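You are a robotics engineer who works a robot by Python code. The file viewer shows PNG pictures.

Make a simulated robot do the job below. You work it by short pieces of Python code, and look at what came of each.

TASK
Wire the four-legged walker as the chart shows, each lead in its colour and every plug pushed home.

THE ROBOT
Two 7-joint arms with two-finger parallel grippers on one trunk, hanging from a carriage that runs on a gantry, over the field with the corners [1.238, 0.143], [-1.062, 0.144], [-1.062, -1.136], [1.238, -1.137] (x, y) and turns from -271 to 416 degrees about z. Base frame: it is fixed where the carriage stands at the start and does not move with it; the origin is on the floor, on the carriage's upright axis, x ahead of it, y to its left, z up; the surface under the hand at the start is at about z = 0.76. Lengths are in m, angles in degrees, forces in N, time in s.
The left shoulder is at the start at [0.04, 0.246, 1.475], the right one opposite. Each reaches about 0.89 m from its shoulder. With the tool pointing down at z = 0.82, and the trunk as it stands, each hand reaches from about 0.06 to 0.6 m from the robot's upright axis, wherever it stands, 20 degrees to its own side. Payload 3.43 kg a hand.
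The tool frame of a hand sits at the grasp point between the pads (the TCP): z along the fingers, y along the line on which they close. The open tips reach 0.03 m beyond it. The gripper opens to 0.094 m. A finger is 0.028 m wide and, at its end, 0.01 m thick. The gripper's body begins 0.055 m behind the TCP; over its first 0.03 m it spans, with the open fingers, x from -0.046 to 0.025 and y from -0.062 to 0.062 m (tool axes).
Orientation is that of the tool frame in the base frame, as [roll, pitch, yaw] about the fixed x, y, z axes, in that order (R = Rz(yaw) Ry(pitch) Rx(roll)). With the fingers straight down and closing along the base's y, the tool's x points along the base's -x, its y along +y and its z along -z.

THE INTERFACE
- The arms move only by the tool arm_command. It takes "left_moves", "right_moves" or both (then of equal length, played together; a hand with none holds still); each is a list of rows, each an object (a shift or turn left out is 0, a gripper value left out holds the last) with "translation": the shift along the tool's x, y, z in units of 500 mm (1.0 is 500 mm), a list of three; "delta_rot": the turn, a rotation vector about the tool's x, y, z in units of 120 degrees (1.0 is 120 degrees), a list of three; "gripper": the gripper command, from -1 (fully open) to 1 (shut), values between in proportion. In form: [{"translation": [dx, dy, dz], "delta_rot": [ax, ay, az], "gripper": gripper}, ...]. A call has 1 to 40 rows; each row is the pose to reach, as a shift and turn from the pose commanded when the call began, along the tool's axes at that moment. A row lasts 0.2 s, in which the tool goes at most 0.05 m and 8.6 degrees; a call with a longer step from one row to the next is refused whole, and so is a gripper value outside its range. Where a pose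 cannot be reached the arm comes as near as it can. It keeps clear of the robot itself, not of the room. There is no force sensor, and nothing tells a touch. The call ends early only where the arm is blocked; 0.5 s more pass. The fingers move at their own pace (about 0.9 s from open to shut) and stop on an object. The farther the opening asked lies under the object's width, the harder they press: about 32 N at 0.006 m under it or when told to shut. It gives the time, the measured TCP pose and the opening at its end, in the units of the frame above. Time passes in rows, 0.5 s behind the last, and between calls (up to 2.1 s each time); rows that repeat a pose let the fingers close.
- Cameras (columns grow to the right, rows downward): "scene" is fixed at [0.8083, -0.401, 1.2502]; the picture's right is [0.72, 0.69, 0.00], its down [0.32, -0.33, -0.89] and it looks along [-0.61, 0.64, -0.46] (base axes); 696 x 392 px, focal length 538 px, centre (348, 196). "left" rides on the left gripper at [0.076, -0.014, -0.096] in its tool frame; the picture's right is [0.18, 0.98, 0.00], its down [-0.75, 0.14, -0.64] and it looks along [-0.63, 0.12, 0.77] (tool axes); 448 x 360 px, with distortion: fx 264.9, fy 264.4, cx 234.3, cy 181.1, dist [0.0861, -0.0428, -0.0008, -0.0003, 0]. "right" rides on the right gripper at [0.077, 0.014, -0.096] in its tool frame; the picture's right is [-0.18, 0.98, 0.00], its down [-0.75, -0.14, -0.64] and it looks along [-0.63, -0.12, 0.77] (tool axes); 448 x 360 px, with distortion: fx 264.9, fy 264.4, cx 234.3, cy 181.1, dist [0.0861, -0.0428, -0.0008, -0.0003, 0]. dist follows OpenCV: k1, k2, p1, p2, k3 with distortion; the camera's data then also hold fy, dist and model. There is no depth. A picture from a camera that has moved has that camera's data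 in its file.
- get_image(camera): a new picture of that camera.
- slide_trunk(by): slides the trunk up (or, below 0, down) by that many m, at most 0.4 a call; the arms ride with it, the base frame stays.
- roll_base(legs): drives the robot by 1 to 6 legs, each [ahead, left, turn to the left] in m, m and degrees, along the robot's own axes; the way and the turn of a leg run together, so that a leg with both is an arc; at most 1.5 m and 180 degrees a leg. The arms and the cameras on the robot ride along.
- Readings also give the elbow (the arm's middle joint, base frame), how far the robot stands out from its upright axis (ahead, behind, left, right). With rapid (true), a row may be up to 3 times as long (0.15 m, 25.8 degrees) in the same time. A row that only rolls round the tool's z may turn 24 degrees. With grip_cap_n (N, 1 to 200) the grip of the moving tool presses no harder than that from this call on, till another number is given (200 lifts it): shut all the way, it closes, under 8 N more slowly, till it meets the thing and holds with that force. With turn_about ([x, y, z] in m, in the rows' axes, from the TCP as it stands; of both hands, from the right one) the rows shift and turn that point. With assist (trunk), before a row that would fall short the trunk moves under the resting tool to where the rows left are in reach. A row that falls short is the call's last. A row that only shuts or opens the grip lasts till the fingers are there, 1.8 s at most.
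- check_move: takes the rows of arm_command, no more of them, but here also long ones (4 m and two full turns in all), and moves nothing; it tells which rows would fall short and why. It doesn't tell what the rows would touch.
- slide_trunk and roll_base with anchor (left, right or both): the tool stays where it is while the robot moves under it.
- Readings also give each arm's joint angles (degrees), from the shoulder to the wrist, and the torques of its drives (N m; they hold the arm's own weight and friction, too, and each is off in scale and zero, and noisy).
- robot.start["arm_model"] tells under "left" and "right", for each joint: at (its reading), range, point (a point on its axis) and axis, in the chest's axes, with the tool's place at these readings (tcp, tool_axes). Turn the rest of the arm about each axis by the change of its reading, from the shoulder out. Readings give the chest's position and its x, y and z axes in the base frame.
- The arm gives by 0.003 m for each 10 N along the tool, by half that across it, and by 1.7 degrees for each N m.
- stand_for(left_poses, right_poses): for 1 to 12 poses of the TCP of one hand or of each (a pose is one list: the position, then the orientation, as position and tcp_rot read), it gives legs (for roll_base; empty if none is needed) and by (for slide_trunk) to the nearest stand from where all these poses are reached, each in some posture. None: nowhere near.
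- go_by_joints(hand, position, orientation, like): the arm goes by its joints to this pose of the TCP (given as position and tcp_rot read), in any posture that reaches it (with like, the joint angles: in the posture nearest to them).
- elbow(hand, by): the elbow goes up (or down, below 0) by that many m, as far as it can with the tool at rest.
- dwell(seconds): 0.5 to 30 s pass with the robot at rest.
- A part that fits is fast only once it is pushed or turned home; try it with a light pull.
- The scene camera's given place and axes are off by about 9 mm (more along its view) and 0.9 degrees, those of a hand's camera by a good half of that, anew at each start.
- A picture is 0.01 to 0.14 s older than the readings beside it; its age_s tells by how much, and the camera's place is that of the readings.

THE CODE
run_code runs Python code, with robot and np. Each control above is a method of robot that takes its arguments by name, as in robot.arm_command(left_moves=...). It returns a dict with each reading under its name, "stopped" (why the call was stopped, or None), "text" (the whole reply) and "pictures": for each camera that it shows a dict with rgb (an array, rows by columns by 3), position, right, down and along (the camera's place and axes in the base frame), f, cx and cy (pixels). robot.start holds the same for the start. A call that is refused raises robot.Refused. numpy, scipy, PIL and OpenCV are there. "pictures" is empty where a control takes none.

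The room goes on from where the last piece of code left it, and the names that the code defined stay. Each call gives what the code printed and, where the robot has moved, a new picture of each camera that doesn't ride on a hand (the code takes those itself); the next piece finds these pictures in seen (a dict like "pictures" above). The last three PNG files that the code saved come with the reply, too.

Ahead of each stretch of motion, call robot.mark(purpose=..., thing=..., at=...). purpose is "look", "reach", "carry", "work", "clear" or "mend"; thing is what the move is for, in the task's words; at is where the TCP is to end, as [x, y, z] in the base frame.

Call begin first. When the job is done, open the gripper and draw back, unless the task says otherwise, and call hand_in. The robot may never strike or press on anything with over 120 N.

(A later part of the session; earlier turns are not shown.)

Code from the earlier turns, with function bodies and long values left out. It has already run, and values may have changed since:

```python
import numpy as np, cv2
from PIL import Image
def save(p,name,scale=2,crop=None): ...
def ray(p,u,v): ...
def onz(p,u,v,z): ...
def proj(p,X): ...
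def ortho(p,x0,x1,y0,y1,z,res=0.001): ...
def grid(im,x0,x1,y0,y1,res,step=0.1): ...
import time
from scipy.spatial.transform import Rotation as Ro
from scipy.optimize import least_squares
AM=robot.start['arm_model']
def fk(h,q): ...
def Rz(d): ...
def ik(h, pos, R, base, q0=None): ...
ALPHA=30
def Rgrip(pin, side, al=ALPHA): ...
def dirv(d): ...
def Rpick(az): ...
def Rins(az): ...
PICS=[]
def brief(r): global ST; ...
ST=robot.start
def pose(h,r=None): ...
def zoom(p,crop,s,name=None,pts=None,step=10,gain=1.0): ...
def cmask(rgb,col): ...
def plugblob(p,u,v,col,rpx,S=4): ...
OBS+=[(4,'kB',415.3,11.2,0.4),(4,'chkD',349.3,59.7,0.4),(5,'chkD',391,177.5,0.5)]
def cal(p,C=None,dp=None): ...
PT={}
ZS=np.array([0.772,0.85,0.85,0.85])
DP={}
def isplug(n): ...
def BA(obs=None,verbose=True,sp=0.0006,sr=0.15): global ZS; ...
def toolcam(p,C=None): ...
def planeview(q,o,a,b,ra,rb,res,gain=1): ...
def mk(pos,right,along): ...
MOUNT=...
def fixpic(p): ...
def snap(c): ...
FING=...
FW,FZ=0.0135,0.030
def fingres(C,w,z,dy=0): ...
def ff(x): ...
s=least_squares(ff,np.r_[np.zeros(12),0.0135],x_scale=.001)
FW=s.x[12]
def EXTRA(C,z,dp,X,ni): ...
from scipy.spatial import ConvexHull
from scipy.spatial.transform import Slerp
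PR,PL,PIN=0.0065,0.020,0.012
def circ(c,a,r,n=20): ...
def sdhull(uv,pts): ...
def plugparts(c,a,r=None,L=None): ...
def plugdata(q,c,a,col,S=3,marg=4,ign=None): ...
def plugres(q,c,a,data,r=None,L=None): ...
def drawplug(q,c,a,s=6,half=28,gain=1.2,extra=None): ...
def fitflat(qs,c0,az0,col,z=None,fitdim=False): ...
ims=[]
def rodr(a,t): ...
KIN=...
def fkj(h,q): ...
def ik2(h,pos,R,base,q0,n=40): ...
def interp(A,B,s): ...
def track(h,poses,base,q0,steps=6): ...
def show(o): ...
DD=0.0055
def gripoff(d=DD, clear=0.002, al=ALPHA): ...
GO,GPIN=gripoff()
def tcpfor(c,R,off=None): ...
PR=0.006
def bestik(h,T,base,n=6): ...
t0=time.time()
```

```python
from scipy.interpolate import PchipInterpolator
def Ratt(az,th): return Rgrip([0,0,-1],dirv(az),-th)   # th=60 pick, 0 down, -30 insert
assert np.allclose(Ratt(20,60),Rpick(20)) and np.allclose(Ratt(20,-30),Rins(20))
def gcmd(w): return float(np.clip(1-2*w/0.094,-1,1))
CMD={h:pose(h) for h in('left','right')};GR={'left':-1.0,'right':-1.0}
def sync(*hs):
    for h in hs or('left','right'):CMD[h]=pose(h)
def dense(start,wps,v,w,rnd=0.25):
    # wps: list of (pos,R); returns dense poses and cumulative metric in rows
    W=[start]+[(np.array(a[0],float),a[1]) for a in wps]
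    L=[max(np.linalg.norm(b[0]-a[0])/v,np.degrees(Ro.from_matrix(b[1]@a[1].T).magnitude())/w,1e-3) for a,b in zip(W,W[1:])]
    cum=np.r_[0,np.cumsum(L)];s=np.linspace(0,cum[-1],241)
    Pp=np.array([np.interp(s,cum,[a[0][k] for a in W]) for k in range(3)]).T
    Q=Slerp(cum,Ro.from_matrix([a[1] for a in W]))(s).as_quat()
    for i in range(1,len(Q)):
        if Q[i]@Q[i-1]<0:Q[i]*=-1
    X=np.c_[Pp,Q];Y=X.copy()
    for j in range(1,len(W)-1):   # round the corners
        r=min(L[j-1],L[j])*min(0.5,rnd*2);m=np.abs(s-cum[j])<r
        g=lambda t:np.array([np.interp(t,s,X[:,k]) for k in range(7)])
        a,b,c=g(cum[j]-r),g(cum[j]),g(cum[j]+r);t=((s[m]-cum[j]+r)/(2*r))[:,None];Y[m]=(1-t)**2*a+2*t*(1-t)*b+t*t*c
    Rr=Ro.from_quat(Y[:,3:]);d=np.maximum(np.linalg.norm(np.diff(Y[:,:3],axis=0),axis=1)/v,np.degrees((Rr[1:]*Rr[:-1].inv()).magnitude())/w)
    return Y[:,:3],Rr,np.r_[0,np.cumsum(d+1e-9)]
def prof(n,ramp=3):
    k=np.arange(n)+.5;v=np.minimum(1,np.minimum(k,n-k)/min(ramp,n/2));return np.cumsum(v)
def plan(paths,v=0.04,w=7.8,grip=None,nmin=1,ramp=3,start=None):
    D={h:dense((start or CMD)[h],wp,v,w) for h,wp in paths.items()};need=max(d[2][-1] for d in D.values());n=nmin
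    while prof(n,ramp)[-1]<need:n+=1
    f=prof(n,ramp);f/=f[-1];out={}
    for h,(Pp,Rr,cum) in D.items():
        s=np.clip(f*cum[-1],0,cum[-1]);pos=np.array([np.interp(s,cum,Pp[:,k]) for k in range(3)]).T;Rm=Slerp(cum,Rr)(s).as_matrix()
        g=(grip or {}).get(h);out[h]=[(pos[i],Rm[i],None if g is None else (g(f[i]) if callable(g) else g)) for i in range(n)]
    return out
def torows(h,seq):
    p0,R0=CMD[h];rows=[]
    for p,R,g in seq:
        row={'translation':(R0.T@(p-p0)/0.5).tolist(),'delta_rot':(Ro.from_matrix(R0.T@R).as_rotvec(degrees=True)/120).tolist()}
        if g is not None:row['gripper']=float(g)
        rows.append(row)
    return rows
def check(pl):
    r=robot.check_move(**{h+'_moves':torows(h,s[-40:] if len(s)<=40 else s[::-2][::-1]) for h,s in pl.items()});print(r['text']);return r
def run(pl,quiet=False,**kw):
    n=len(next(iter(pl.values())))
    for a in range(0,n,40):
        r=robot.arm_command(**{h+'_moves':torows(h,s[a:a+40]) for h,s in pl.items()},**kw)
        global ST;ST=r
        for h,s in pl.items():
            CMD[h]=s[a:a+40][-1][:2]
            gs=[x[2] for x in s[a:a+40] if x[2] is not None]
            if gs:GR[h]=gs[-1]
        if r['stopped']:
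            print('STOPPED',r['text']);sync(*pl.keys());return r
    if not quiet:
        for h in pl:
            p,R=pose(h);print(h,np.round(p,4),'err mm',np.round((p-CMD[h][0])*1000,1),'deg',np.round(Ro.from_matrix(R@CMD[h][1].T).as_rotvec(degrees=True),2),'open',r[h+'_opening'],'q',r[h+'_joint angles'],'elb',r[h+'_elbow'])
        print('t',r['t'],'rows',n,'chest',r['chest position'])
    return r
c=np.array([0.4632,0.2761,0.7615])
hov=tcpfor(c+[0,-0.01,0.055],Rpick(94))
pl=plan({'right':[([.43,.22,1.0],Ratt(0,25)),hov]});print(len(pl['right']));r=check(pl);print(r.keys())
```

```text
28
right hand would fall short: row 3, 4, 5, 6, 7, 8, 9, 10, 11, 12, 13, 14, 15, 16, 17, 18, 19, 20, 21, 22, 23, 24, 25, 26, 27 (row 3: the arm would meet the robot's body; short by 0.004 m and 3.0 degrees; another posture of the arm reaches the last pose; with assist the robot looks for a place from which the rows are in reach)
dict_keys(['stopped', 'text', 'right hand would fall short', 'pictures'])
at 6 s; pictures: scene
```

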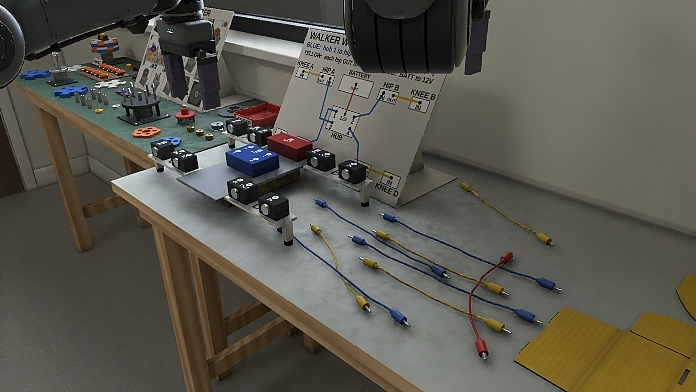

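```python
for wp in [[([.5,.2,1.05],Ratt(-60,0)),([.52,.2,.98],Ratt(0,25)),hov],[([.5,.2,1.05],Ratt(-90,0)),([.52,.2,1.0],Ratt(0,0)),([.5,.25,.95],Ratt(90,0)),hov]]:
    pl=plan({'right':wp});print(len(pl['right']));r=check(pl)
for cz in(1.473,1.40,1.36,1.3):
    base=(0.345,-0.241,cz,90)
    b=bestik('right',hov,base);print(cz,np.round(b[0]),b[1],np.round(b[2][3],2)) if b else print(cz,None)
    q=ik2('right',*hov,base,[30,45,-85,65,20,-10,-115]);print('  ',np.round(q[0]),q[1:3],np.round(q[3][3],2))
    show(track('right',[tcpfor(c,Rpick(94)),tcpfor([.45,.2,.9],Ratt(50,20)),tcpfor([.42,.15,.98],Rins(0)),tcpfor([.42,.15,.98],Rins(-30))],base,q[0]))
```

```text
28
right hand would fall short: row 3, 4, 5, 6, 7, 8, 9, 10, 11, 12, 13, 14, 15, 16, 17, 18, 19, 20, 21, 22, 23, 24, 25, 26, 27 (row 3: the arm would meet the robot's body; short by 0.022 m and 4.0 degrees; another posture of the arm reaches the last pose; with assist the robot looks for a place from which the rows are in reach)
36
right hand would fall short: row 5, 6, 7, 8, 9, 10, 11, 12, 13, 14, 15, 16, 17, 18, 19, 20, 21, 22, 23, 24, 25, 26, 27, 28, 29, 30 (row 5: the arm would meet the robot's body; short by 0.04 m and 2.0 degrees; another posture of the arm reaches the last pose; with assist the robot looks for a place from which the rows are in reach)
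1.473 [  23.   20.  -92.   61.   44.  -29. -118.] 39.73254434954831 [ 0.68 -0.07  1.17]
   [  24.   20.  -93.   61.   44.  -30. -117.] (np.float64(2.4704999019553212e-12), np.float64(39.559756813374776)) [ 0.68 -0.07  1.17]
    [  22    7  -91   34   41  -18 -109] err 0.000 marg 30 end 30 elb [ 0.6  -0.08  1.16]
    [ 13  16 -49  91  -2 -87 -91] err 0.000 marg 28 end 28 elb [ 0.66 -0.11  1.15]
    [  -4  -21    1  105   37 -104 -128] err 0.000 marg 1 end 1 elb [ 0.47 -0.19  1.16]
    [ -13  -23    0  114   46  -87 -117] err 0.071 marg 0 end 0 elb [ 0.46 -0.24  1.16]
1.4 [  27.   29.  -94.   81.   47.  -40. -125.] 36.51271413756629 [ 0.73 -0.06  1.12]
   [  28.   29.  -95.   81.   48.  -40. -124.] (np.float64(1.2230035487268421e-11), np.float64(36.30555612591722)) [ 0.73 -0.06  1.12]
    [  26   22  -94   65   44  -33 -117] err 0.000 marg 36 end 40 elb [ 0.69 -0.06  1.11]
    [ 13  16 -45 102   1 -98 -96] err 0.000 marg 17 end 17 elb [ 0.66 -0.11  1.08]
    [  -2  -13   -9  115   40 -115 -119] err 0.005 marg 0 end 0 elb [ 0.51 -0.18  1.07]
    [ -10  -12  -17  123   55  -99 -100] err 0.000 marg 1 end 11 elb [ 0.51 -0.23  1.07]
1.36 [  30.   32.  -95.   90.   49.  -45. -128.] 34.65180413145009 [ 0.75 -0.05  1.1 ]
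   [  31.   32.  -97.   90.   50.  -45. -127.] (np.float64(4.3515385277797985e-11), np.float64(34.44506409956579)) [ 0.75 -0.05  1.1 ]
    [  29   27  -96   76   45  -38 -121] err 0.000 marg 35 end 38 elb [ 0.72 -0.05  1.08]
    [  14   15  -44  107    3 -104 -100] err 0.000 marg 11 end 11 elb [ 0.66 -0.1   1.04]
    [   0  -12  -10  119   36 -115 -112] err 0.039 marg 0 end 0 elb [ 0.52 -0.17  1.03]
    [  -7   -5  -21  128   50 -105  -88] err 0.024 marg 0 end 9 elb [ 0.55 -0.21  1.02]
1.3 [  36.   37.  -98.  102.   52.  -52. -133.] 31.608272447010947 [ 0.77 -0.04  1.06]
   [  36.   37.  -99.  102.   53.  -52. -132.] (np.float64(3.690592299533165e-10), np.float64(31.432460890029553)) [ 0.77 -0.03  1.06]
    [  33   32  -98   90   48  -46 -125] err 0.000 marg 32 end 36 elb [ 0.75 -0.04  1.04]
    [  16   14  -43  113    5 -113 -103] err 0.000 marg 2 end 2 elb [ 0.65 -0.08  0.99]
    [   5  -11  -10  125   31 -115 -102] err 0.096 marg 0 end 0 elb [ 0.52 -0.14  0.97]
    [  -1    0  -24  134   44 -115  -74] err 0.080 marg 0 end 0 elb [ 0.58 -0.18  0.96]
at 6 s; pictures: scene
```

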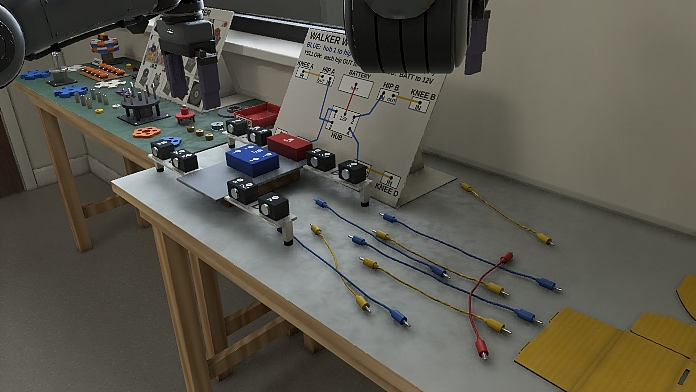

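```python
def basenow(r=None):
    r=r or ST;c=r['chest position'];ax=np.array(r['chest axes']);return (c[0],c[1],c[2],np.degrees(np.arctan2(ax[0][1],ax[0][0])))
def handpts(h,w=0.094):
    s=-1 if h=='left' else 1;pts=[]
    for sx in(-1,1):
        for sy in(-1,1):
            pts+=[[sx*.014,sy*(w/2+.01),.03],[sx*.015,sy*(w/2+.018),0.0],[sx*.025,sy*max(.05,w/2+.016),-.055],[sx*.03,sy*.05,-.11],[-.046,sy*.022,-.055 if sx>0 else -.105],[.076+sx*.018,s*.014+sy*.022,-.096+sx*.012],[sx*.035,sy*.035,-.19]]
    return np.array(pts)
def envclear(X):
    # clearance of points to table, walker boxes, chart, wall, scene camera
    X=np.atleast_2d(X);out={}
    def box(lo,hi):
        d=np.maximum(np.array(lo)-X,X-np.array(hi));return np.min(np.where(d.max(1)>0,np.linalg.norm(np.maximum(d,0),axis=1),d.max(1)))
    out['table']=box([-1.5,-.04,.6],[1.5,.6,.755])
    out['walker']=min(box([-.275,.055,.755],[.16,.087,.830]),box([-.275,.245,.755],[.16,.288,.830]),box([-.1,.14,.755],[-.015,.2,.831]),box([-.3,.05,.755],[.185,.095,.803]),box([-.3,.24,.755],[.185,.285,.803]),box([-.125,.04,.755],[.01,.3,.806]))
    n=np.array([0,-np.cos(CHA),np.sin(CHA)]);d=(X-np.array([0,.294,.755]))@n;dx=np.maximum(X[:,0]-.225,0);dz=np.maximum(X[:,2]-1.06,0)
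    out['chart']=np.min(np.where((dx>0)|(dz>0),np.sqrt(np.maximum(d,0)**2+dx**2+dz**2),d))
    out['wall']=np.min(.53-X[:,1]);out['cam']=np.min(np.linalg.norm(X-[.808,-.401,1.25],axis=1))-.1
    return out
CHA=np.radians(21)
def jpath(h,q0,q1,base,w=.094,n=12):
    B=Rz(base[3]);res={}
    for s in np.linspace(0,1,n+1):
        q=np.array(q0)+(np.array(q1)-q0)*s;t,R,pts,_=fkj(h,q);t=B@t+base[:3];R=B@R
        e=envclear(handpts(h,w)@R.T+t);el=B@pts[3]+base[:3];e['cam']=min(e['cam'],envclear(el)['cam']-.06)
        if int(s*n+.5)%3==0:print('  ',round(s,2),np.round(t,3),'z',np.round(R[:,2],2))
        for k in e:res[k]=min(res.get(k,9),e[k])
    print({k:round(v,3) for k,v in res.items()})
# chart lean from the scene picture
q=cal(PICS[5]);o,d=ray(q,397,207);print('chart foot',onz(q,397,207,.755))
o,d=ray(q,420,102);o2,d2=ray(cal(PICS[4]),0,0)
o,d=ray(q,310,28);
for x in(-.2,-.18,-.16):print(o+d*(x-o[0])/d[0])
o,d=ray(q,444,78);x=onz(q,397,207,.755)[0];print('edge',o+d*(x-o[0])/d[0])
base=basenow();qh=ik2('right',*hov,base,[30,45,-85,65,20,-10,-115])[0];print(base,qh)
jpath('right',np.array(ST['right_joint angles']),qh,base)
```

```text
chart foot [0.21869037 0.2968022  0.755     ]
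[-0.2         0.46547461  1.01960053]
[-0.18        0.44805771  1.02404869]
[-0.16        0.43064081  1.02849685]
edge [0.21869037 0.42607297 0.97780554]
(0.3434, -0.2417, 1.4734, np.float64(89.82238365247235)) [  23.7270186    19.90863338  -92.97010251   60.70417836   44.17049557
  -29.56761474 -116.94850962]
   0.0 [0.332 0.253 1.081] z [ 0.  0. -1.]
   0.25 [0.327 0.271 1.008] z [ 0.08  0.26 -0.96]
   0.5 [0.353 0.277 0.936] z [ 0.13  0.51 -0.85]
   0.75 [0.403 0.269 0.877] z [ 0.09  0.73 -0.68]
   1.0 [0.465 0.241 0.838] z [-0.06  0.86 -0.5 ]
{'table': np.float64(0.054), 'walker': np.float64(0.164), 'chart': np.float64(0.123), 'wall': np.float64(0.187), 'cam': np.float64(0.203)}
at 6 s; pictures: none, as the robot has not moved
```

```python
CHA=np.radians(29)
def eul(R): return Ro.from_matrix(R).as_euler('xyz',degrees=True).tolist()
def gbj(h,T,like):
    global ST
    r=robot.go_by_joints(hand=h,position=np.array(T[0]).tolist(),orientation=eul(T[1]),like=np.array(like).tolist());ST=r
    CMD[h]=(np.array(T[0]),T[1]);p,R=pose(h)
    print(h,np.round(p,4),'err mm',np.round((p-T[0])*1000,1),'deg',np.round(Ro.from_matrix(R@T[1].T).as_rotvec(degrees=True),2),'q',r[h+'_joint angles'],'t',r['t'],r['stopped'],r['chest position'])
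    if r['stopped']:print(r['text']);sync(h)
robot.mark(purpose='reach',thing='red lead, first plug',at=tcpfor(c,Rpick(94))[0].tolist())
gbj('right',hov,qh)
pr=snap('right');ps=snap('scene')
q=cal(pr);c2,a2,dm=fitflat([q],c,94,'r',fitdim=True);print(c2,a2,dm,pr['id'])
save(pr,'right.png',2);Image.fromarray(drawplug(q,c2,dirv(a2),8,40)).save('a.png')
```

```text
right [0.4645 0.243  0.8381] err mm [-0.4  1.7  0.2] deg [ 0.01 -0.2  -0.05] q [23.3, 19.6, -92.2, 60.2, 44.1, -29.1, -117.5] t 9.2 None [0.3435, -0.2416, 1.4736]
[0.46092779 0.28003626 0.76145085] 92.48397152388203 [0.00615148 0.01898764] 6
at 9 s; pictures: scene, right.png, a.png
```

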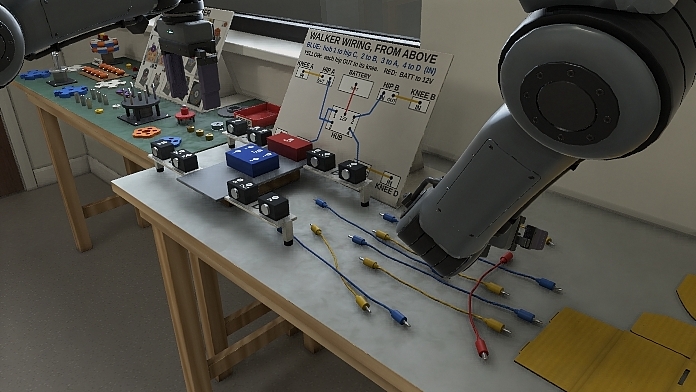

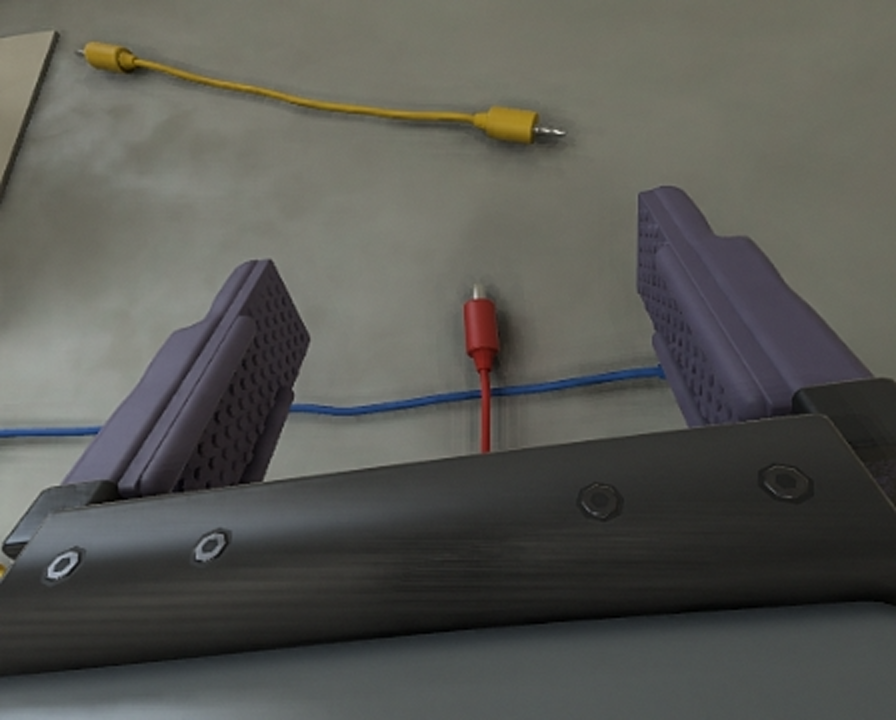

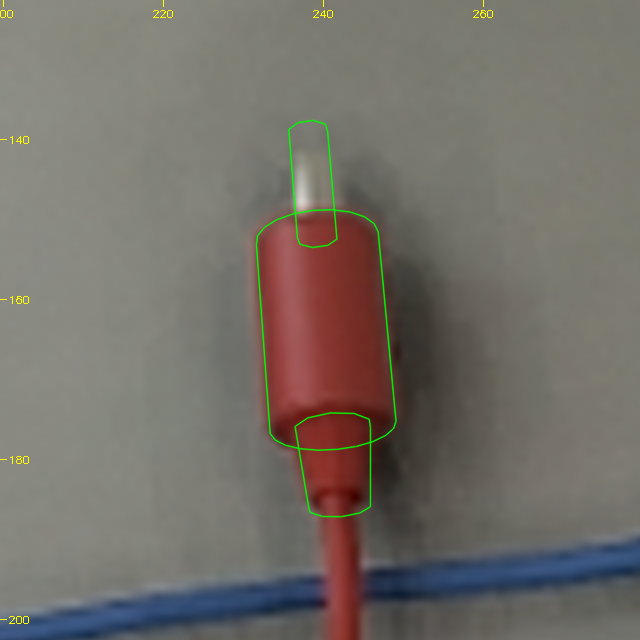

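```python
AZ=dict(y1L=160,y1R=-20,r1=93,r2=-45,b1L=180,b1R=3,y2L=180,y2R=0,b2L=172,b2R=-8,b3L=182,b3R=3,y3L=182,y3R=2,y4L=160,y4R=-20,b4R=-5,b4L=170)
def addplugobs(i,n,sig=0.4,show=None):
    global OBS
    q=cal(PICS[i],None,DP.get(i));c,a,dm=fitflat([q],PT[n],AZ[n],n[0],fitdim=True);uv=proj(q,c)[0]
    OBS=[o for o in OBS if not(o[0]==i and o[1]==n)]+[(i,n,*uv,sig)]
    print(n,i,np.round(c,4),round(a,1),np.round(dm,4))
    if show is not None:show.append(drawplug(q,c,dirv(a),5,24))
    return c,a
ims=[]
for i,n in [(o[0],o[1]) for o in OBS if isplug(o[1]) and o[0] in(1,2,3,4)]+[(6,'r1'),(6,'y1L'),(6,'y1R')]:addplugobs(i,n,show=ims)
def tile(ims,nc,name):
    ims=list(ims)
    while len(ims)%nc:ims.append(np.zeros_like(ims[0]))
    Image.fromarray(np.vstack([np.hstack(ims[k:k+nc]) for k in range(0,len(ims),nc)])).save(name)
tile(ims,6,'a.png')
BA(sp=0.0008)
print({i:np.round(np.r_[DP[i][:3]*1000,np.degrees(DP[i][3:])],2) for i in DP})
print({i:np.round((PICS[i]['raw'][0]-PICS[i]['position'])*1000,1) for i in DP})
print(PT['r1'])
```

```text
y1L 1 [0.2724 0.4472 0.7615] 159.5 [0.006 0.02 ]
y1L 4 [0.2727 0.4472 0.7615] 159.8 [0.0062 0.0201]
y1R 1 [0.4783 0.3695 0.7615] -20.9 [0.0061 0.0203]
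y1R 4 [0.4788 0.3705 0.7615] -19.7 [0.0064 0.0218]
r1 4 [0.4632 0.2761 0.7615] 94.0 [0.0061 0.0193]
r2 1 [0.5448 0.0718 0.7615] -45.1 [0.0055 0.0181]
r2 2 [0.5459 0.0722 0.7615] -44.7 [0.0059 0.0191]
b1L 4 [0.2407 0.2472 0.7615] 181.0 [0.0057 0.0184]
b1L 3 [0.2399 0.2468 0.7615] 181.2 [0.0055 0.0167]
b1R 2 [0.5418 0.2542 0.7615] 1.2 [0.0057 0.0188]
b1R 4 [0.5422 0.255  0.7615] 1.1 [0.0056 0.0184]
b2R 1 [0.4062 0.1694 0.7615] -11.6 [0.0078 0.016 ]
b3R 2 [0.555  0.1679 0.7615] 3.4 [0.0057 0.0183]
y3L 1 [0.3139 0.1155 0.7615] 182.8 [0.0059 0.0179]
y3R 2 [0.5355 0.1226 0.7615] 1.9 [0.0063 0.0199]
y4L 3 [0.1739 0.1273 0.7615] 162.9 [0.006  0.0172]
r1 6 [0.4609 0.28   0.7615] 92.5 [0.0062 0.019 ]
y1L 6 [0.2687 0.4531 0.7615] 161.0 [0.0058 0.0171]
y1R 6 [0.4775 0.3753 0.7615] -20.4 [0.0063 0.0188]
scene [-9.3  3.1  6.6] [ 0.4  -1.58  0.52] sd [2.8 2.8 2.4] [0.14 0.16 0.11]
left [-1.1 -3.8 -5.3] [-0.22  0.1   0.03] sd [0.6 0.5 0.4] [0.19 0.19 0.13]
right [2.5 2.9 3.7] [0.11 0.13 0.1 ] sd [0.5 0.5 0.4] [0.16 0.16 0.12]
z [0.7638 0.8322 0.8328 0.8332] [0.0014 0.0012 0.0013 0.0016]
{1: 0.14, 2: 0.14, 3: 0.03, 4: 0.16, 5: 0.34, 6: 0.21}
  big 5 r1 [-1.8 -0.1]
{1: array([ 0.06,  0.38,  0.6 , -0.01, -0.04,  0.1 ]), 2: array([-0.39,  0.34,  0.08,  0.11,  0.07, -0.  ]), 3: array([ 0.23,  0.19,  0.15,  0.02, -0.08,  0.06]), 4: array([-0.17,  0.18, -0.07,  0.02,  0.05, -0.06]), 6: array([ 0.34, -1.28, -0.75, -0.06,  0.03,  0.05])}
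{1: array([ 1.7, -0.5,  1.3]), 2: array([-0.5,  1.9,  0.7]), 3: array([-0.8,  0.2,  0.3]), 4: array([-0.2,  0.8,  0.3]), 6: array([ 0.6, -1. , -0.9])}
[0.46198743 0.27693388 0.76404192]
at 9 s; pictures: a.png
```

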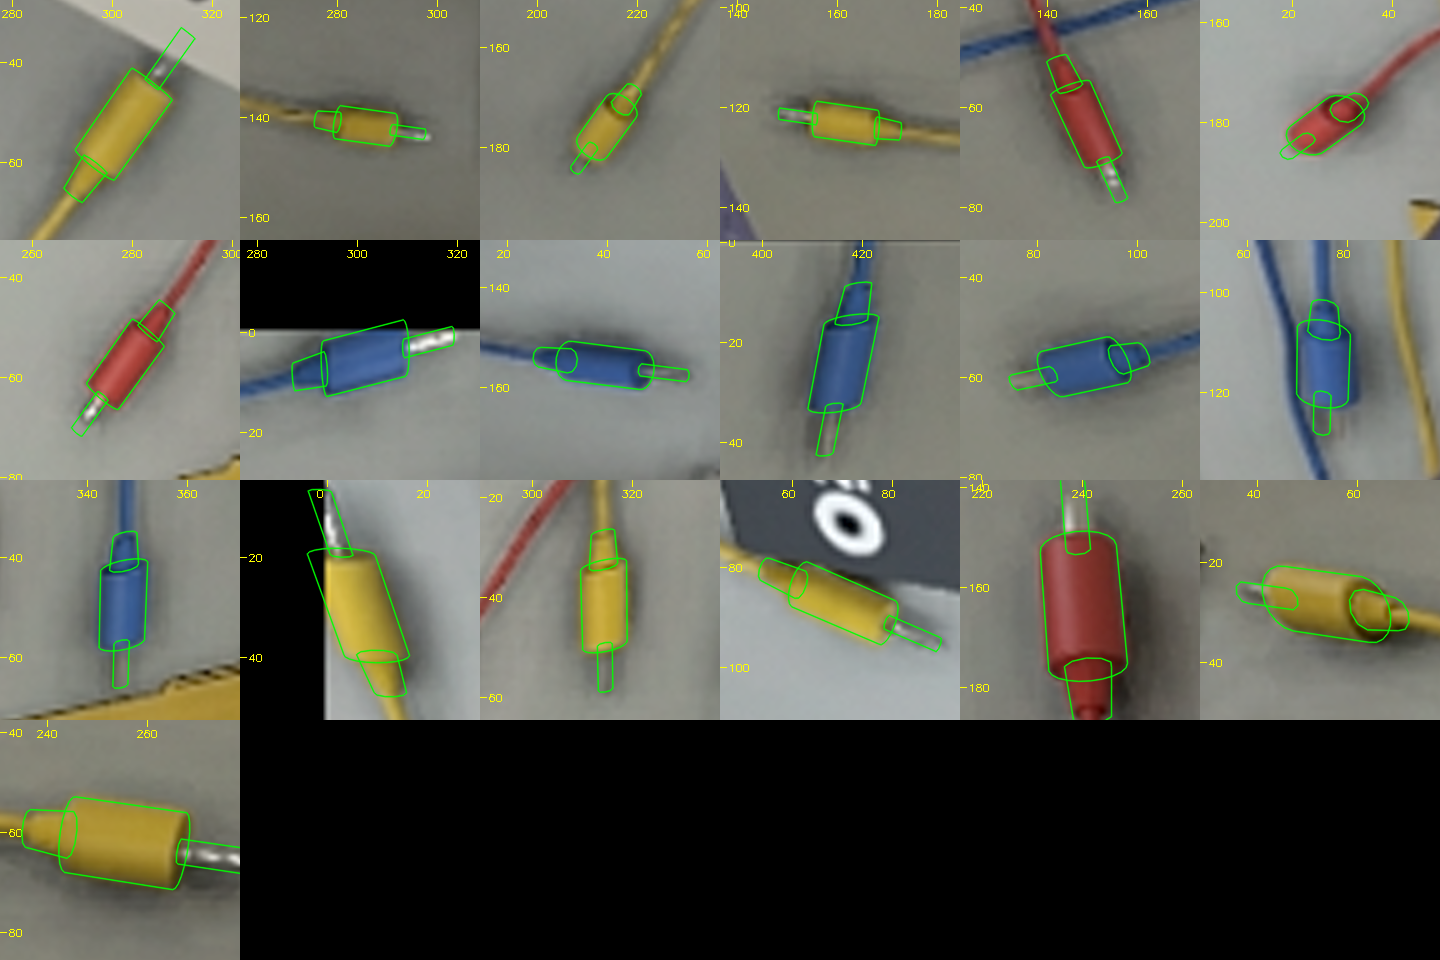

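```python
def rmean(Rs,w): return Ro.from_matrix(Rs).mean(weights=w).as_matrix()
def fusepic(p,prior=None,wp=1.5):
    h=p['cam'];m,M=MOUNT[h]
    if 'read' not in p:p['read']=p['poses'][h]
    t,R=p['read'];u,_,vt=np.linalg.svd(p['raw'][1]);R2=(u@vt)@M.T
    Rs=[R,R2];w=[1,1]
    if prior is not None:Rs.append(prior[1]);w.append(wp)
    Rm=rmean(Rs,w);ts=[t,p['raw'][0]-Rm@m]+([prior[0]] if prior is not None else [])
    p['poses'][h]=(np.average(ts,axis=0,weights=w),Rm);p['prior']=prior;return fixpic(p)
for p in PICS:
    if p['cam']!='scene':fusepic(p,CMD['right'] if p['id']==6 else None)
def look(h,upd=True,wp=1.5):
    p=snap(h);fusepic(p,CMD[h] if wp else None,wp)
    if upd:CMD[h]=p['poses'][h]
    return p
DP.clear();BA(sp=0.0005,sr=0.1);print(PT['r1'])
CMD['right']=PICS[6]['poses']['right']
c=PT['r1'].copy();c[2]=ZS[0];T=tcpfor(c+[0,0,0.012],Rpick(93))
pl=plan({'right':[T]},v=0.02,grip={'right':gcmd(0.030)},nmin=4);run(pl)
pr=look('right');save(pr,'right.png',2)
ims=[];addplugobs(pr['id'],'r1',show=ims);addplugobs(pr['id'],'y1R',show=ims);tile(ims,2,'a.png')
BA(sp=0.0005,sr=0.1);print(PT['r1'],DP[pr['id']])
```

```text
scene [-9.   2.8  6.8] [ 0.39 -1.6   0.5 ] sd [2.6 2.7 2.1] [0.14 0.15 0.1 ]
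left [-1.  -3.6 -5.4] [-0.16  0.07 -0.02] sd [0.5 0.5 0.4] [0.16 0.17 0.11]
right [2.6 3.  3.7] [0.13 0.1  0.09] sd [0.4 0.4 0.4] [0.12 0.13 0.1 ]
z [0.7644 0.8323 0.8329 0.8333] [0.0011 0.0011 0.0012 0.0015]
{1: 0.16, 2: 0.15, 3: 0.04, 4: 0.17, 5: 0.34, 6: 0.2}
  big 5 r1 [-1.8 -0.1]
[0.46199396 0.27653335 0.7646216 ]
right [0.463  0.2511 0.7976] err mm [-0.3 -0.6 -0.2] deg [-0.09 -0.21  0.15] open 0.0297 q [22.2, 10.4, -91.1, 41.3, 41.5, -21.8, -110.9] elb [0.6214, -0.0729, 1.1617]
t 10.7 rows 5 chest [0.3435, -0.2416, 1.4736]
r1 8 [0.4609 0.2776 0.7644] 92.5 [0.0058 0.0173]
y1R 8 [0.4775 0.37   0.7644] -20.4 [0.0061 0.018 ]
scene [-9.1  2.5  7. ] [ 0.38 -1.6   0.49] sd [2.6 2.6 2. ] [0.14 0.15 0.1 ]
left [-1.  -3.6 -5.4] [-0.17  0.06 -0.02] sd [0.5 0.5 0.4] [0.16 0.17 0.11]
right [2.6 3.1 3.6] [0.14 0.11 0.07] sd [0.4 0.4 0.4] [0.12 0.13 0.1 ]
z [0.7646 0.8325 0.833  0.8335] [0.001  0.0011 0.0011 0.0015]
{1: 0.16, 2: 0.15, 3: 0.04, 4: 0.22, 5: 0.35, 6: 0.14, 8: 0.27}
  big 5 r1 [-1.9 -0.3]
[0.46155244 0.27673823 0.76501119] [ 3.26374294e-04 -3.00690910e-04 -3.85764640e-05  2.96418059e-04
 -1.96665647e-04  4.94487023e-04]
at 11 s; pictures: scene, right.png, a.png
```

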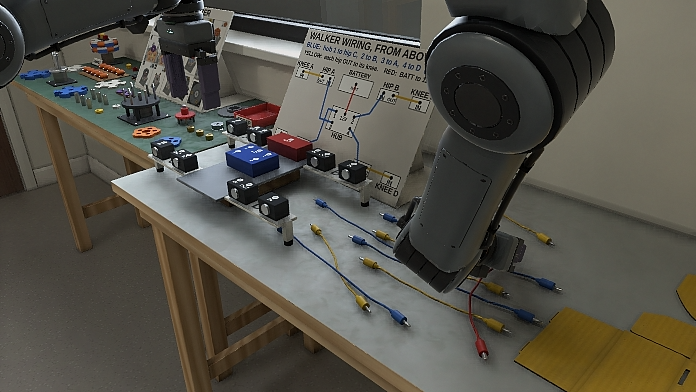

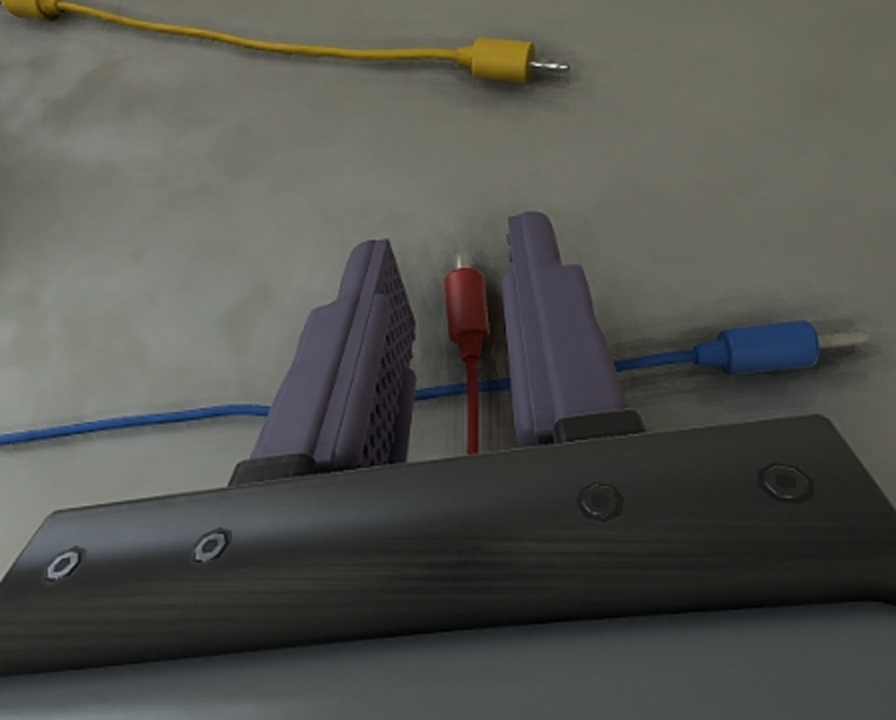

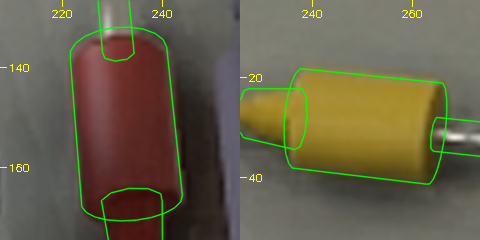

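```python
PL=0.018;ALPHA=28
def Rpick(az): return Rgrip(dirv(az),[0,0,1],ALPHA)
def Rins(az): return Rgrip([0,0,-1],dirv(az),ALPHA)
GO,GPIN=gripoff(0.0056,0.0012,ALPHA);print(GO,GPIN)
def cmask(rgb,col):
    f=rgb.astype(float)+2;s=f.sum(-1);r,g,b=f[...,0]/s,f[...,1]/s,f[...,2]/s
    if col=='y': return (b<0.205)&(g>0.36)&(s>60)
    if col=='b': return (b-r>0.19)&(g>r*1.15)&(s>45)
    if col=='r': return (r-g>0.17)&(s>45)
q=cal(PICS[8]);c,a,dm=fitflat([q],PT['r1'],93,'r',fitdim=True);print(c,a,dm)
c,a,dm=fitflat([q],PT['r1'],93,'r');print(c,a,dm)
Image.fromarray(drawplug(q,c,dirv(a),8,32,gain=1.5)).save('a.png')
def hold(h,n,g=None): return [(CMD[h][0],CMD[h][1],g)]*n
T=tcpfor(c,Rpick(a));print(T[0],envclear(handpts('right',.03)@T[1].T+T[0]))
robot.mark(purpose='reach',thing='red lead, first plug',at=T[0].tolist())
pl=plan({'right':[T]},v=0.006,nmin=3,ramp=2)
pl['right']+=[(T[0],T[1],None),(T[0],T[1],1.0)]
run(pl)
pr=look('right',upd=False);save(pr,'right.png',2)
```

```text
[-0.00636946  0.          0.03182865] [0.46947156 0.         0.88294759]
[0.461084   0.2764969  0.76464145] 92.91428536184219 [0.0058956  0.01937182]
[0.46107936 0.27671279 0.76464145] 92.87105844385225 [0.00598009 0.01835791]
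[0.46233722 0.25163156 0.78520799] {'table': np.float64(0.0037625812786857837), 'walker': np.float64(0.23286013180252113), 'chart': np.float64(0.21090259734710134), 'wall': np.float64(0.24409669646992926), 'cam': np.float64(0.5811411003430952)}
right [0.4627 0.2522 0.7873] err mm [0.4 0.6 2.1] deg [-0.11  0.14 -0.01] open 0.0108 q [21.2, 4.7, -91.2, 29.6, 43.0, -16.8, -107.1] elb [0.5885, -0.0811, 1.1578]
t 12.8 rows 7 chest [0.3435, -0.2416, 1.4736]
at 13 s; pictures: scene, a.png, right.png
```

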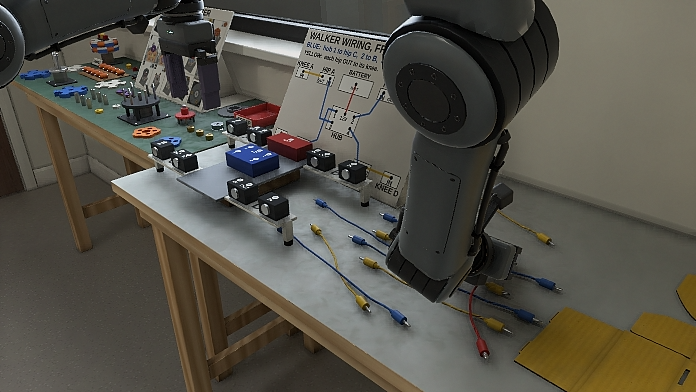

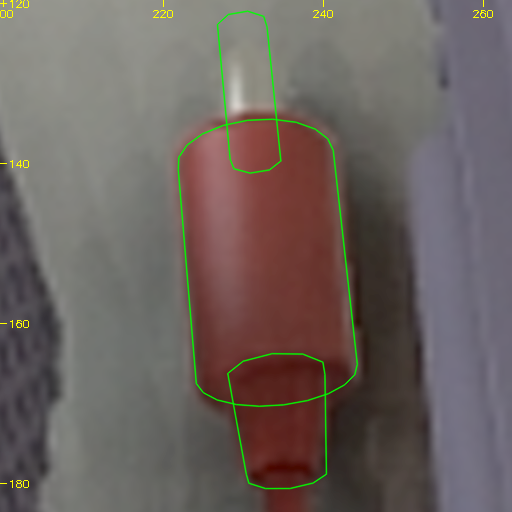

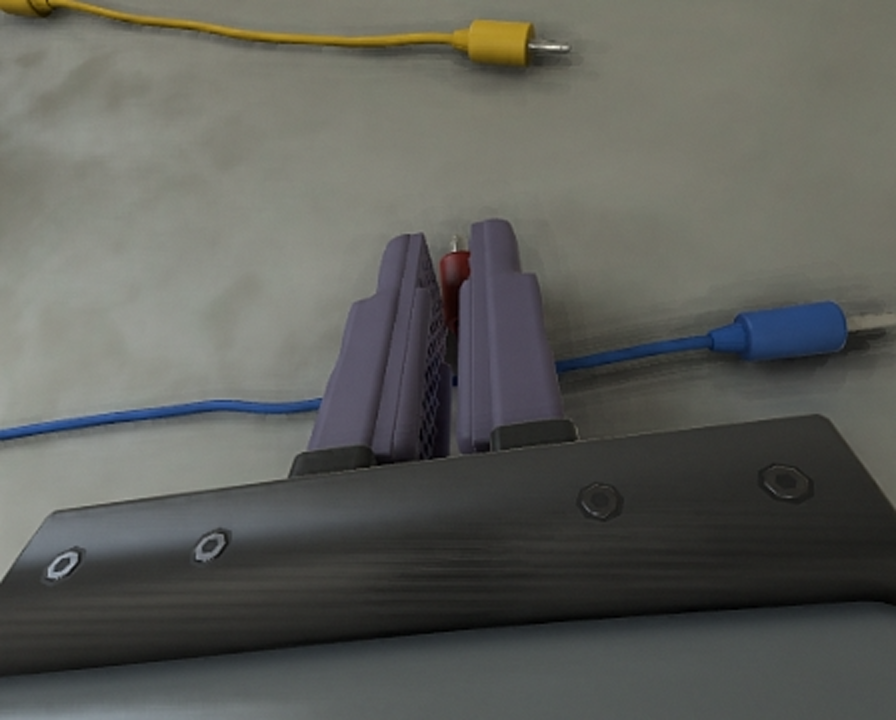

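```python
print(pr['read'][0],pr['poses']['right'][0],pr['raw'][0]-pr['poses']['right'][1]@MOUNT['right'][0],CMD['right'][0], ST['right_joint torques'])
c0=CMD['right'][0]+CMD['right'][1]@GO
wps=[tcpfor(c0+[0,-.01,.05],Ratt(88,58)),tcpfor([.47,.2,.89],Ratt(45,30)),tcpfor([.47,.15,.96],Ratt(0,0)),tcpfor([.40,.12,.98],Ratt(-25,-15))]
pl=plan({'right':wps});print(len(pl['right']));check(pl)
base=basenow();show(track('right',wps,base,ST['right_joint angles']))
for s in([30,50,-70,90,-35,-20,50],):
    qe=ik2('right',*wps[-1],base,s);print(np.round(qe[0]),qe[1:3],qe[3][3]);jpath('right',np.array(ST['right_joint angles']),qe[0],base,.012)
```

```text
[0.4627 0.2522 0.7873] [0.46289925 0.25207798 0.7860759 ] [0.46394156 0.25262558 0.78615365] [0.46233722 0.25163156 0.78520799] [11.61, -2.93, 2.34, 1.37, 1.76, 0.42, 0.29]
22
every row is in reach
    [  24   17  -93   60   45  -37 -115] err 0.000 marg 31 end 39 elb [ 0.66 -0.07  1.17]
    [ 21  20 -70  88  23 -88 -92] err 0.000 marg 27 end 27 elb [ 0.68 -0.07  1.17]
    [  -1    5  -25  106   20 -103  -84] err 0.000 marg 11 end 11 elb [ 0.61 -0.18  1.13]
    [-11  -2 -27 114  35 -95 -74] err 0.000 marg 12 end 20 elb [ 0.56 -0.24  1.14]
[ 58.  35. -92. 111. -62. -33.  89.] (np.float64(2.4483557527553804e-11), np.float64(22.099158095766057)) [0.75895843 0.04697792 1.31543078]
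   0.0 [0.463 0.251 0.785] z [-0.04  0.88 -0.47]
   0.25 [0.385 0.266 0.802] z [-0.27  0.69 -0.67]
   0.5 [0.338 0.234 0.859] z [-0.42  0.44 -0.79]
   0.75 [0.347 0.172 0.933] z [-0.41  0.21 -0.89]
   1.0 [0.413 0.114 1.009] z [-0.23  0.11 -0.97]
{'table': np.float64(-0.002), 'walker': np.float64(0.132), 'chart': np.float64(0.11), 'wall': np.float64(0.229), 'cam': np.float64(0.241)}
at 13 s; pictures: scene
```

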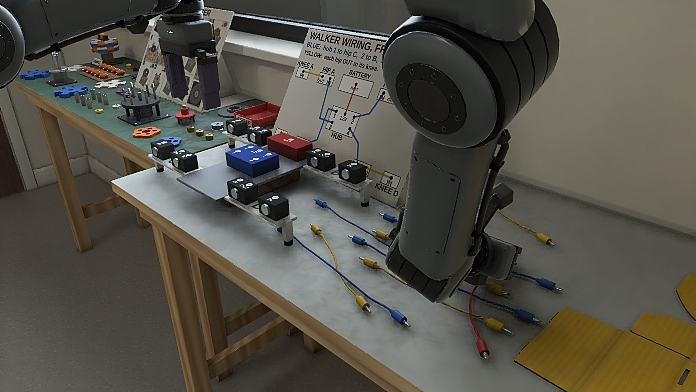

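```python
robot.mark(purpose='carry',thing='red lead',at=wps[-1][0].tolist())
run(pl)
pr=look('right');ps=snap('scene');save(pr,'right.png',2);zoom(ps,(330,60,630,360),3,'a.png',step=20,gain=1.3)
```

```text
right [0.4143 0.1129 1.01  ] err mm [ 1.3 -1.   0.9] deg [ 0.08  0.18 -0.2 ] open 0.0107 q [-3.4, 2.8, -37.2, 110.9, 67.5, -97.8, -94.1] elb [0.5891, -0.1998, 1.1347]
t 17.6 rows 22 chest [0.3434, -0.2417, 1.4736]
at 18 s; pictures: scene, right.png, a.png
```

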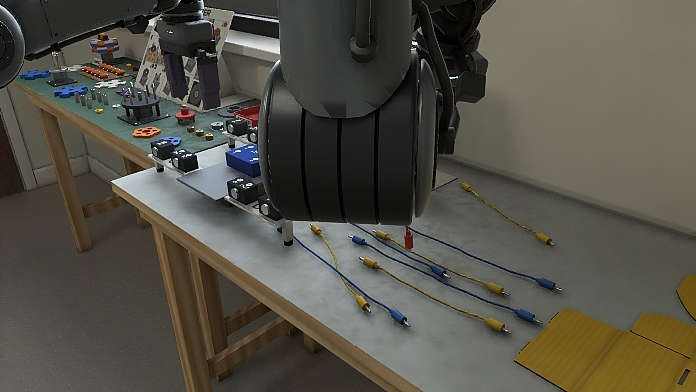

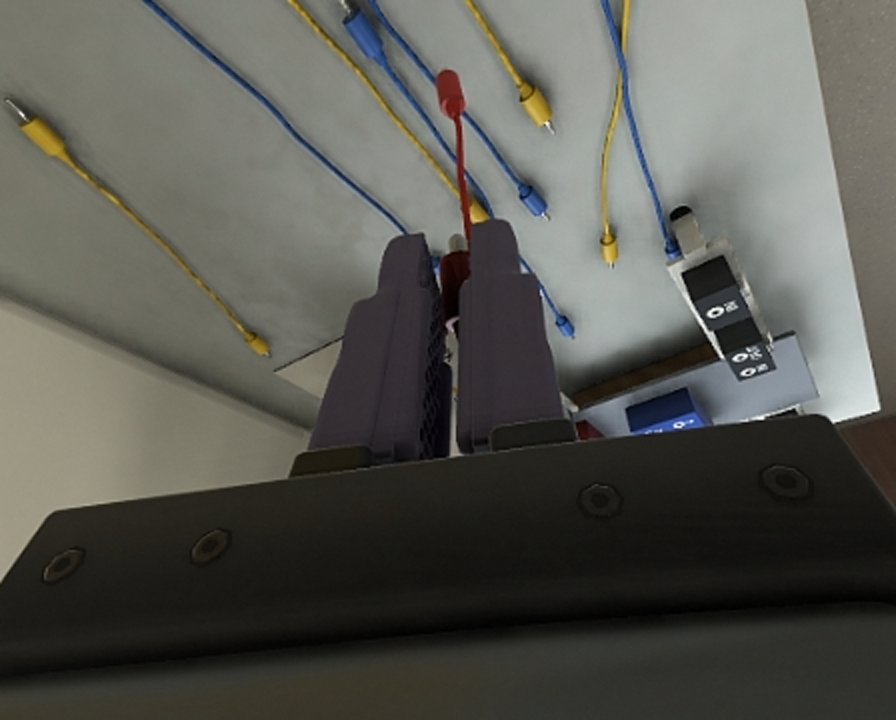

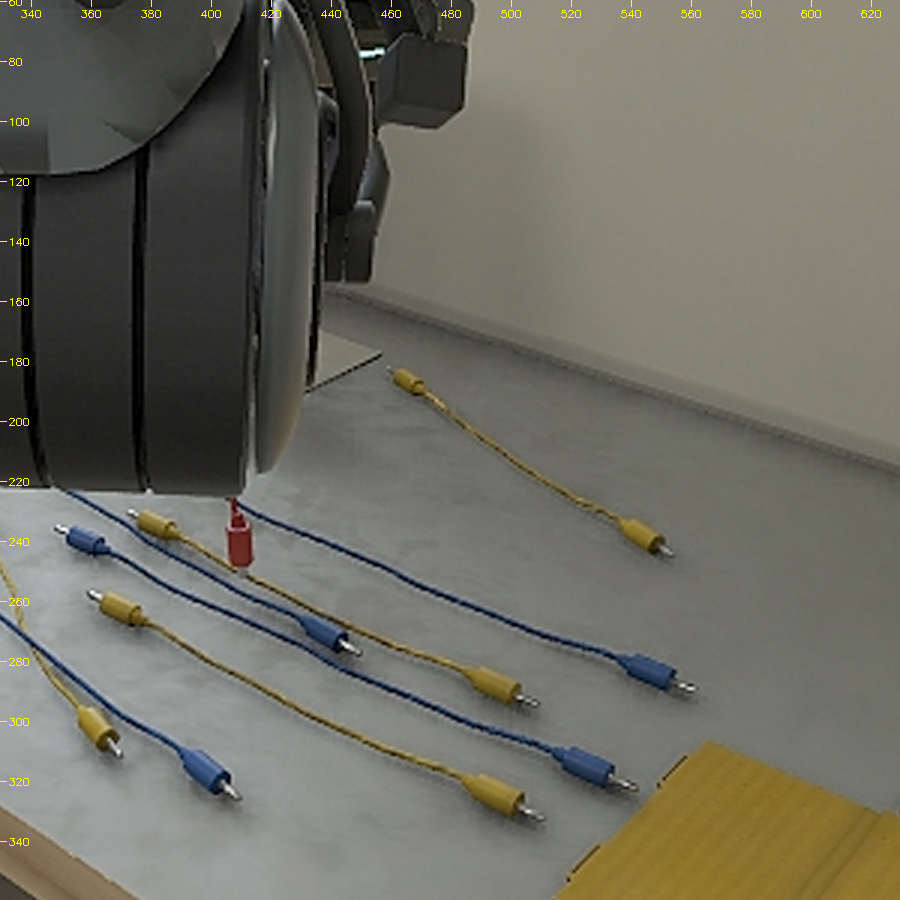

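```python
def tri(obs):
    A=np.zeros((3,3));b=np.zeros(3)
    for q,u,v in obs:
        o,d=ray(q,u,v);M=np.eye(3)-np.outer(d,d);A+=M;b+=M@o
    return np.linalg.solve(A,b)
def fit3(qs,c0,a0,col,igns=None,sa=0.5):
    a0=np.array(a0,float);e1=np.cross(a0,[.3,.9,.1]);e1/=np.linalg.norm(e1);e2=np.cross(a0,e1);x=np.r_[c0,0,0]
    def mkc(x):a=a0+x[3]*e1+x[4]*e2;return x[:3],a/np.linalg.norm(a)
    for mg in(5,3,2.5):
        D=[plugdata(q,*mkc(x),col,marg=mg,ign=igns[k] if igns else None) for k,q in enumerate(qs)]
        f=lambda x:np.concatenate([plugres(q,*mkc(x),d) for q,d in zip(qs,D)]+[x[3:]/sa])
        x=least_squares(f,x,x_scale=[.001]*3+[.1]*2,max_nfev=25).x
    return mkc(x)
for k in range(3):
    pr=look('right',upd=False);ps=snap('scene');qs=[cal(pr),cal(ps)]
    c0=tri([(qs[0],225,45),(qs[1],409.5,240)]);cB,aB=fit3(qs,c0,[0,0,-1],'r');print(np.round(cB,4),np.round(aB,3))
cA=CMD['right'][0]+CMD['right'][1]@GO;print('A',cA)
tile([drawplug(qs[0],cB,aB,8,25),drawplug(qs[1],cB,aB,8,25),drawplug(qs[0],cA,CMD['right'][1]@GPIN,8,25,gain=2)],3,'a.png')
```

```text
[0.3671 0.1355 0.8208] [-0.08   0.107 -0.991]
[0.3671 0.1355 0.8207] [-0.078  0.107 -0.991]
[0.367  0.1355 0.8206] [-0.08   0.105 -0.991]
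A [0.40049201 0.11995389 0.98047409]
at 19 s; pictures: a.png
```

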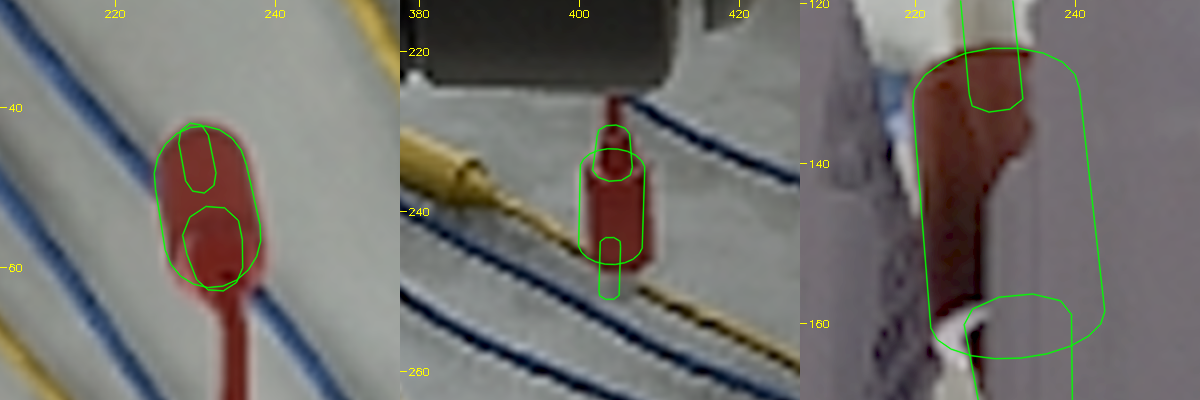

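```python
GOB,_=gripoff(0.008,0.0012,ALPHA);print(GOB)
base=basenow()
for az in(195,215,235):
    pre=tcpfor(cB+dirv(az)*0.04,Rins(az),GOB)
    for s in([30,50,-70,90,-35,-20,50],[15,25,-50,80,-10,-60,50]):
        qe=ik2('left',*pre,base,s);print(az,np.round(qe[0]),np.round(qe[1:3],3),np.round(qe[3][3],2))
az=215;pre=tcpfor(cB+dirv(az)*0.04,Rins(az),GOB);qe=ik2('left',*pre,base,[30,50,-70,90,-35,-20,50])
jpath('left',np.array(ST['left_joint angles']),qe[0],base)
sync('left');pl=plan({'left':[(np.array([.15,.06,1.0]),Ratt(250,-10)),pre]});check(pl)
```

```text
[-0.00425038  0.          0.03070192]
195 [ 24.  28. -70.  81. -34. -26.  29.] [ 0.    49.778] [-0.03 -0.06  1.19]
195 [ 18.  26. -61.  81. -37. -29.  22.] [ 0.    46.869] [-0.02 -0.09  1.18]
215 [ 17.  28. -70.  88. -19. -37.  38.] [ 0.    51.069] [-0.04 -0.1   1.18]
215 [ 11.  26. -62.  88. -20. -39.  31.] [ 0.    49.139] [-0.03 -0.12  1.17]
235 [ 12.  25. -73.  90.  -0. -48.  43.] [ 0.    47.857] [-0.02 -0.12  1.16]
235 [  8.  23. -68.  90.   0. -48.  37.] [ 0.    46.497] [-0.01 -0.14  1.16]
   0.0 [-0.024  0.042  1.006] z [-0. -0. -1.]
   0.25 [0.088 0.18  1.008] z [-0.04  0.29 -0.96]
   0.5 [0.226 0.233 1.   ] z [ 0.09  0.49 -0.87]
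   0.75 [0.324 0.196 0.944] z [ 0.29  0.48 -0.83]
   1.0 [0.319 0.102 0.846] z [ 0.38  0.27 -0.88]
{'table': np.float64(0.058), 'walker': np.float64(0.073), 'chart': np.float64(0.116), 'wall': np.float64(0.245), 'cam': np.float64(0.551)}
every row is in reach
at 19 s; pictures: scene
```

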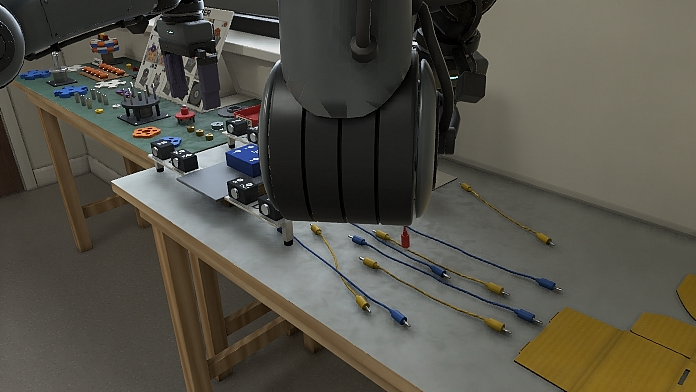

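```python
robot.mark(purpose='reach',thing='red lead, second plug',at=tcpfor(cB,Rins(az),GOB)[0].tolist())
pl=plan({'left':[(np.array([.17,.04,.95]),Ratt(235,-15)),pre]},grip={'left':gcmd(0.036)});run(pl)
pL=look('left');pr=look('right',upd=False);ps=snap('scene')
qs=[cal(pL),cal(pr),cal(ps)]
cB2,aB2=fit3(qs[:2],cB,[0,0,-1],'r');print(np.round(cB2,4),np.round(aB2,3))
tile([drawplug(q,cB2,aB2,8,25) for q in qs],3,'a.png');save(pL,'left.png',2);save(pr,'right.png',2)
```

```text
left [0.1195 0.0441 0.9659] err mm [-199.9  -58.   120.1] deg [-13.95  10.27  29.7 ] open 0.0359 q [-29.5, -10.5, -0.7, 122.9, 26.6, -83.4, -56.7] elb [0.1581, -0.3407, 1.1698]
t 20.9 rows 13 chest [0.3434, -0.2416, 1.473]
[0.3659 0.1331 0.8212] [-0.008  0.079 -0.997]
at 21 s; pictures: scene, a.png, left.png, right.png
```

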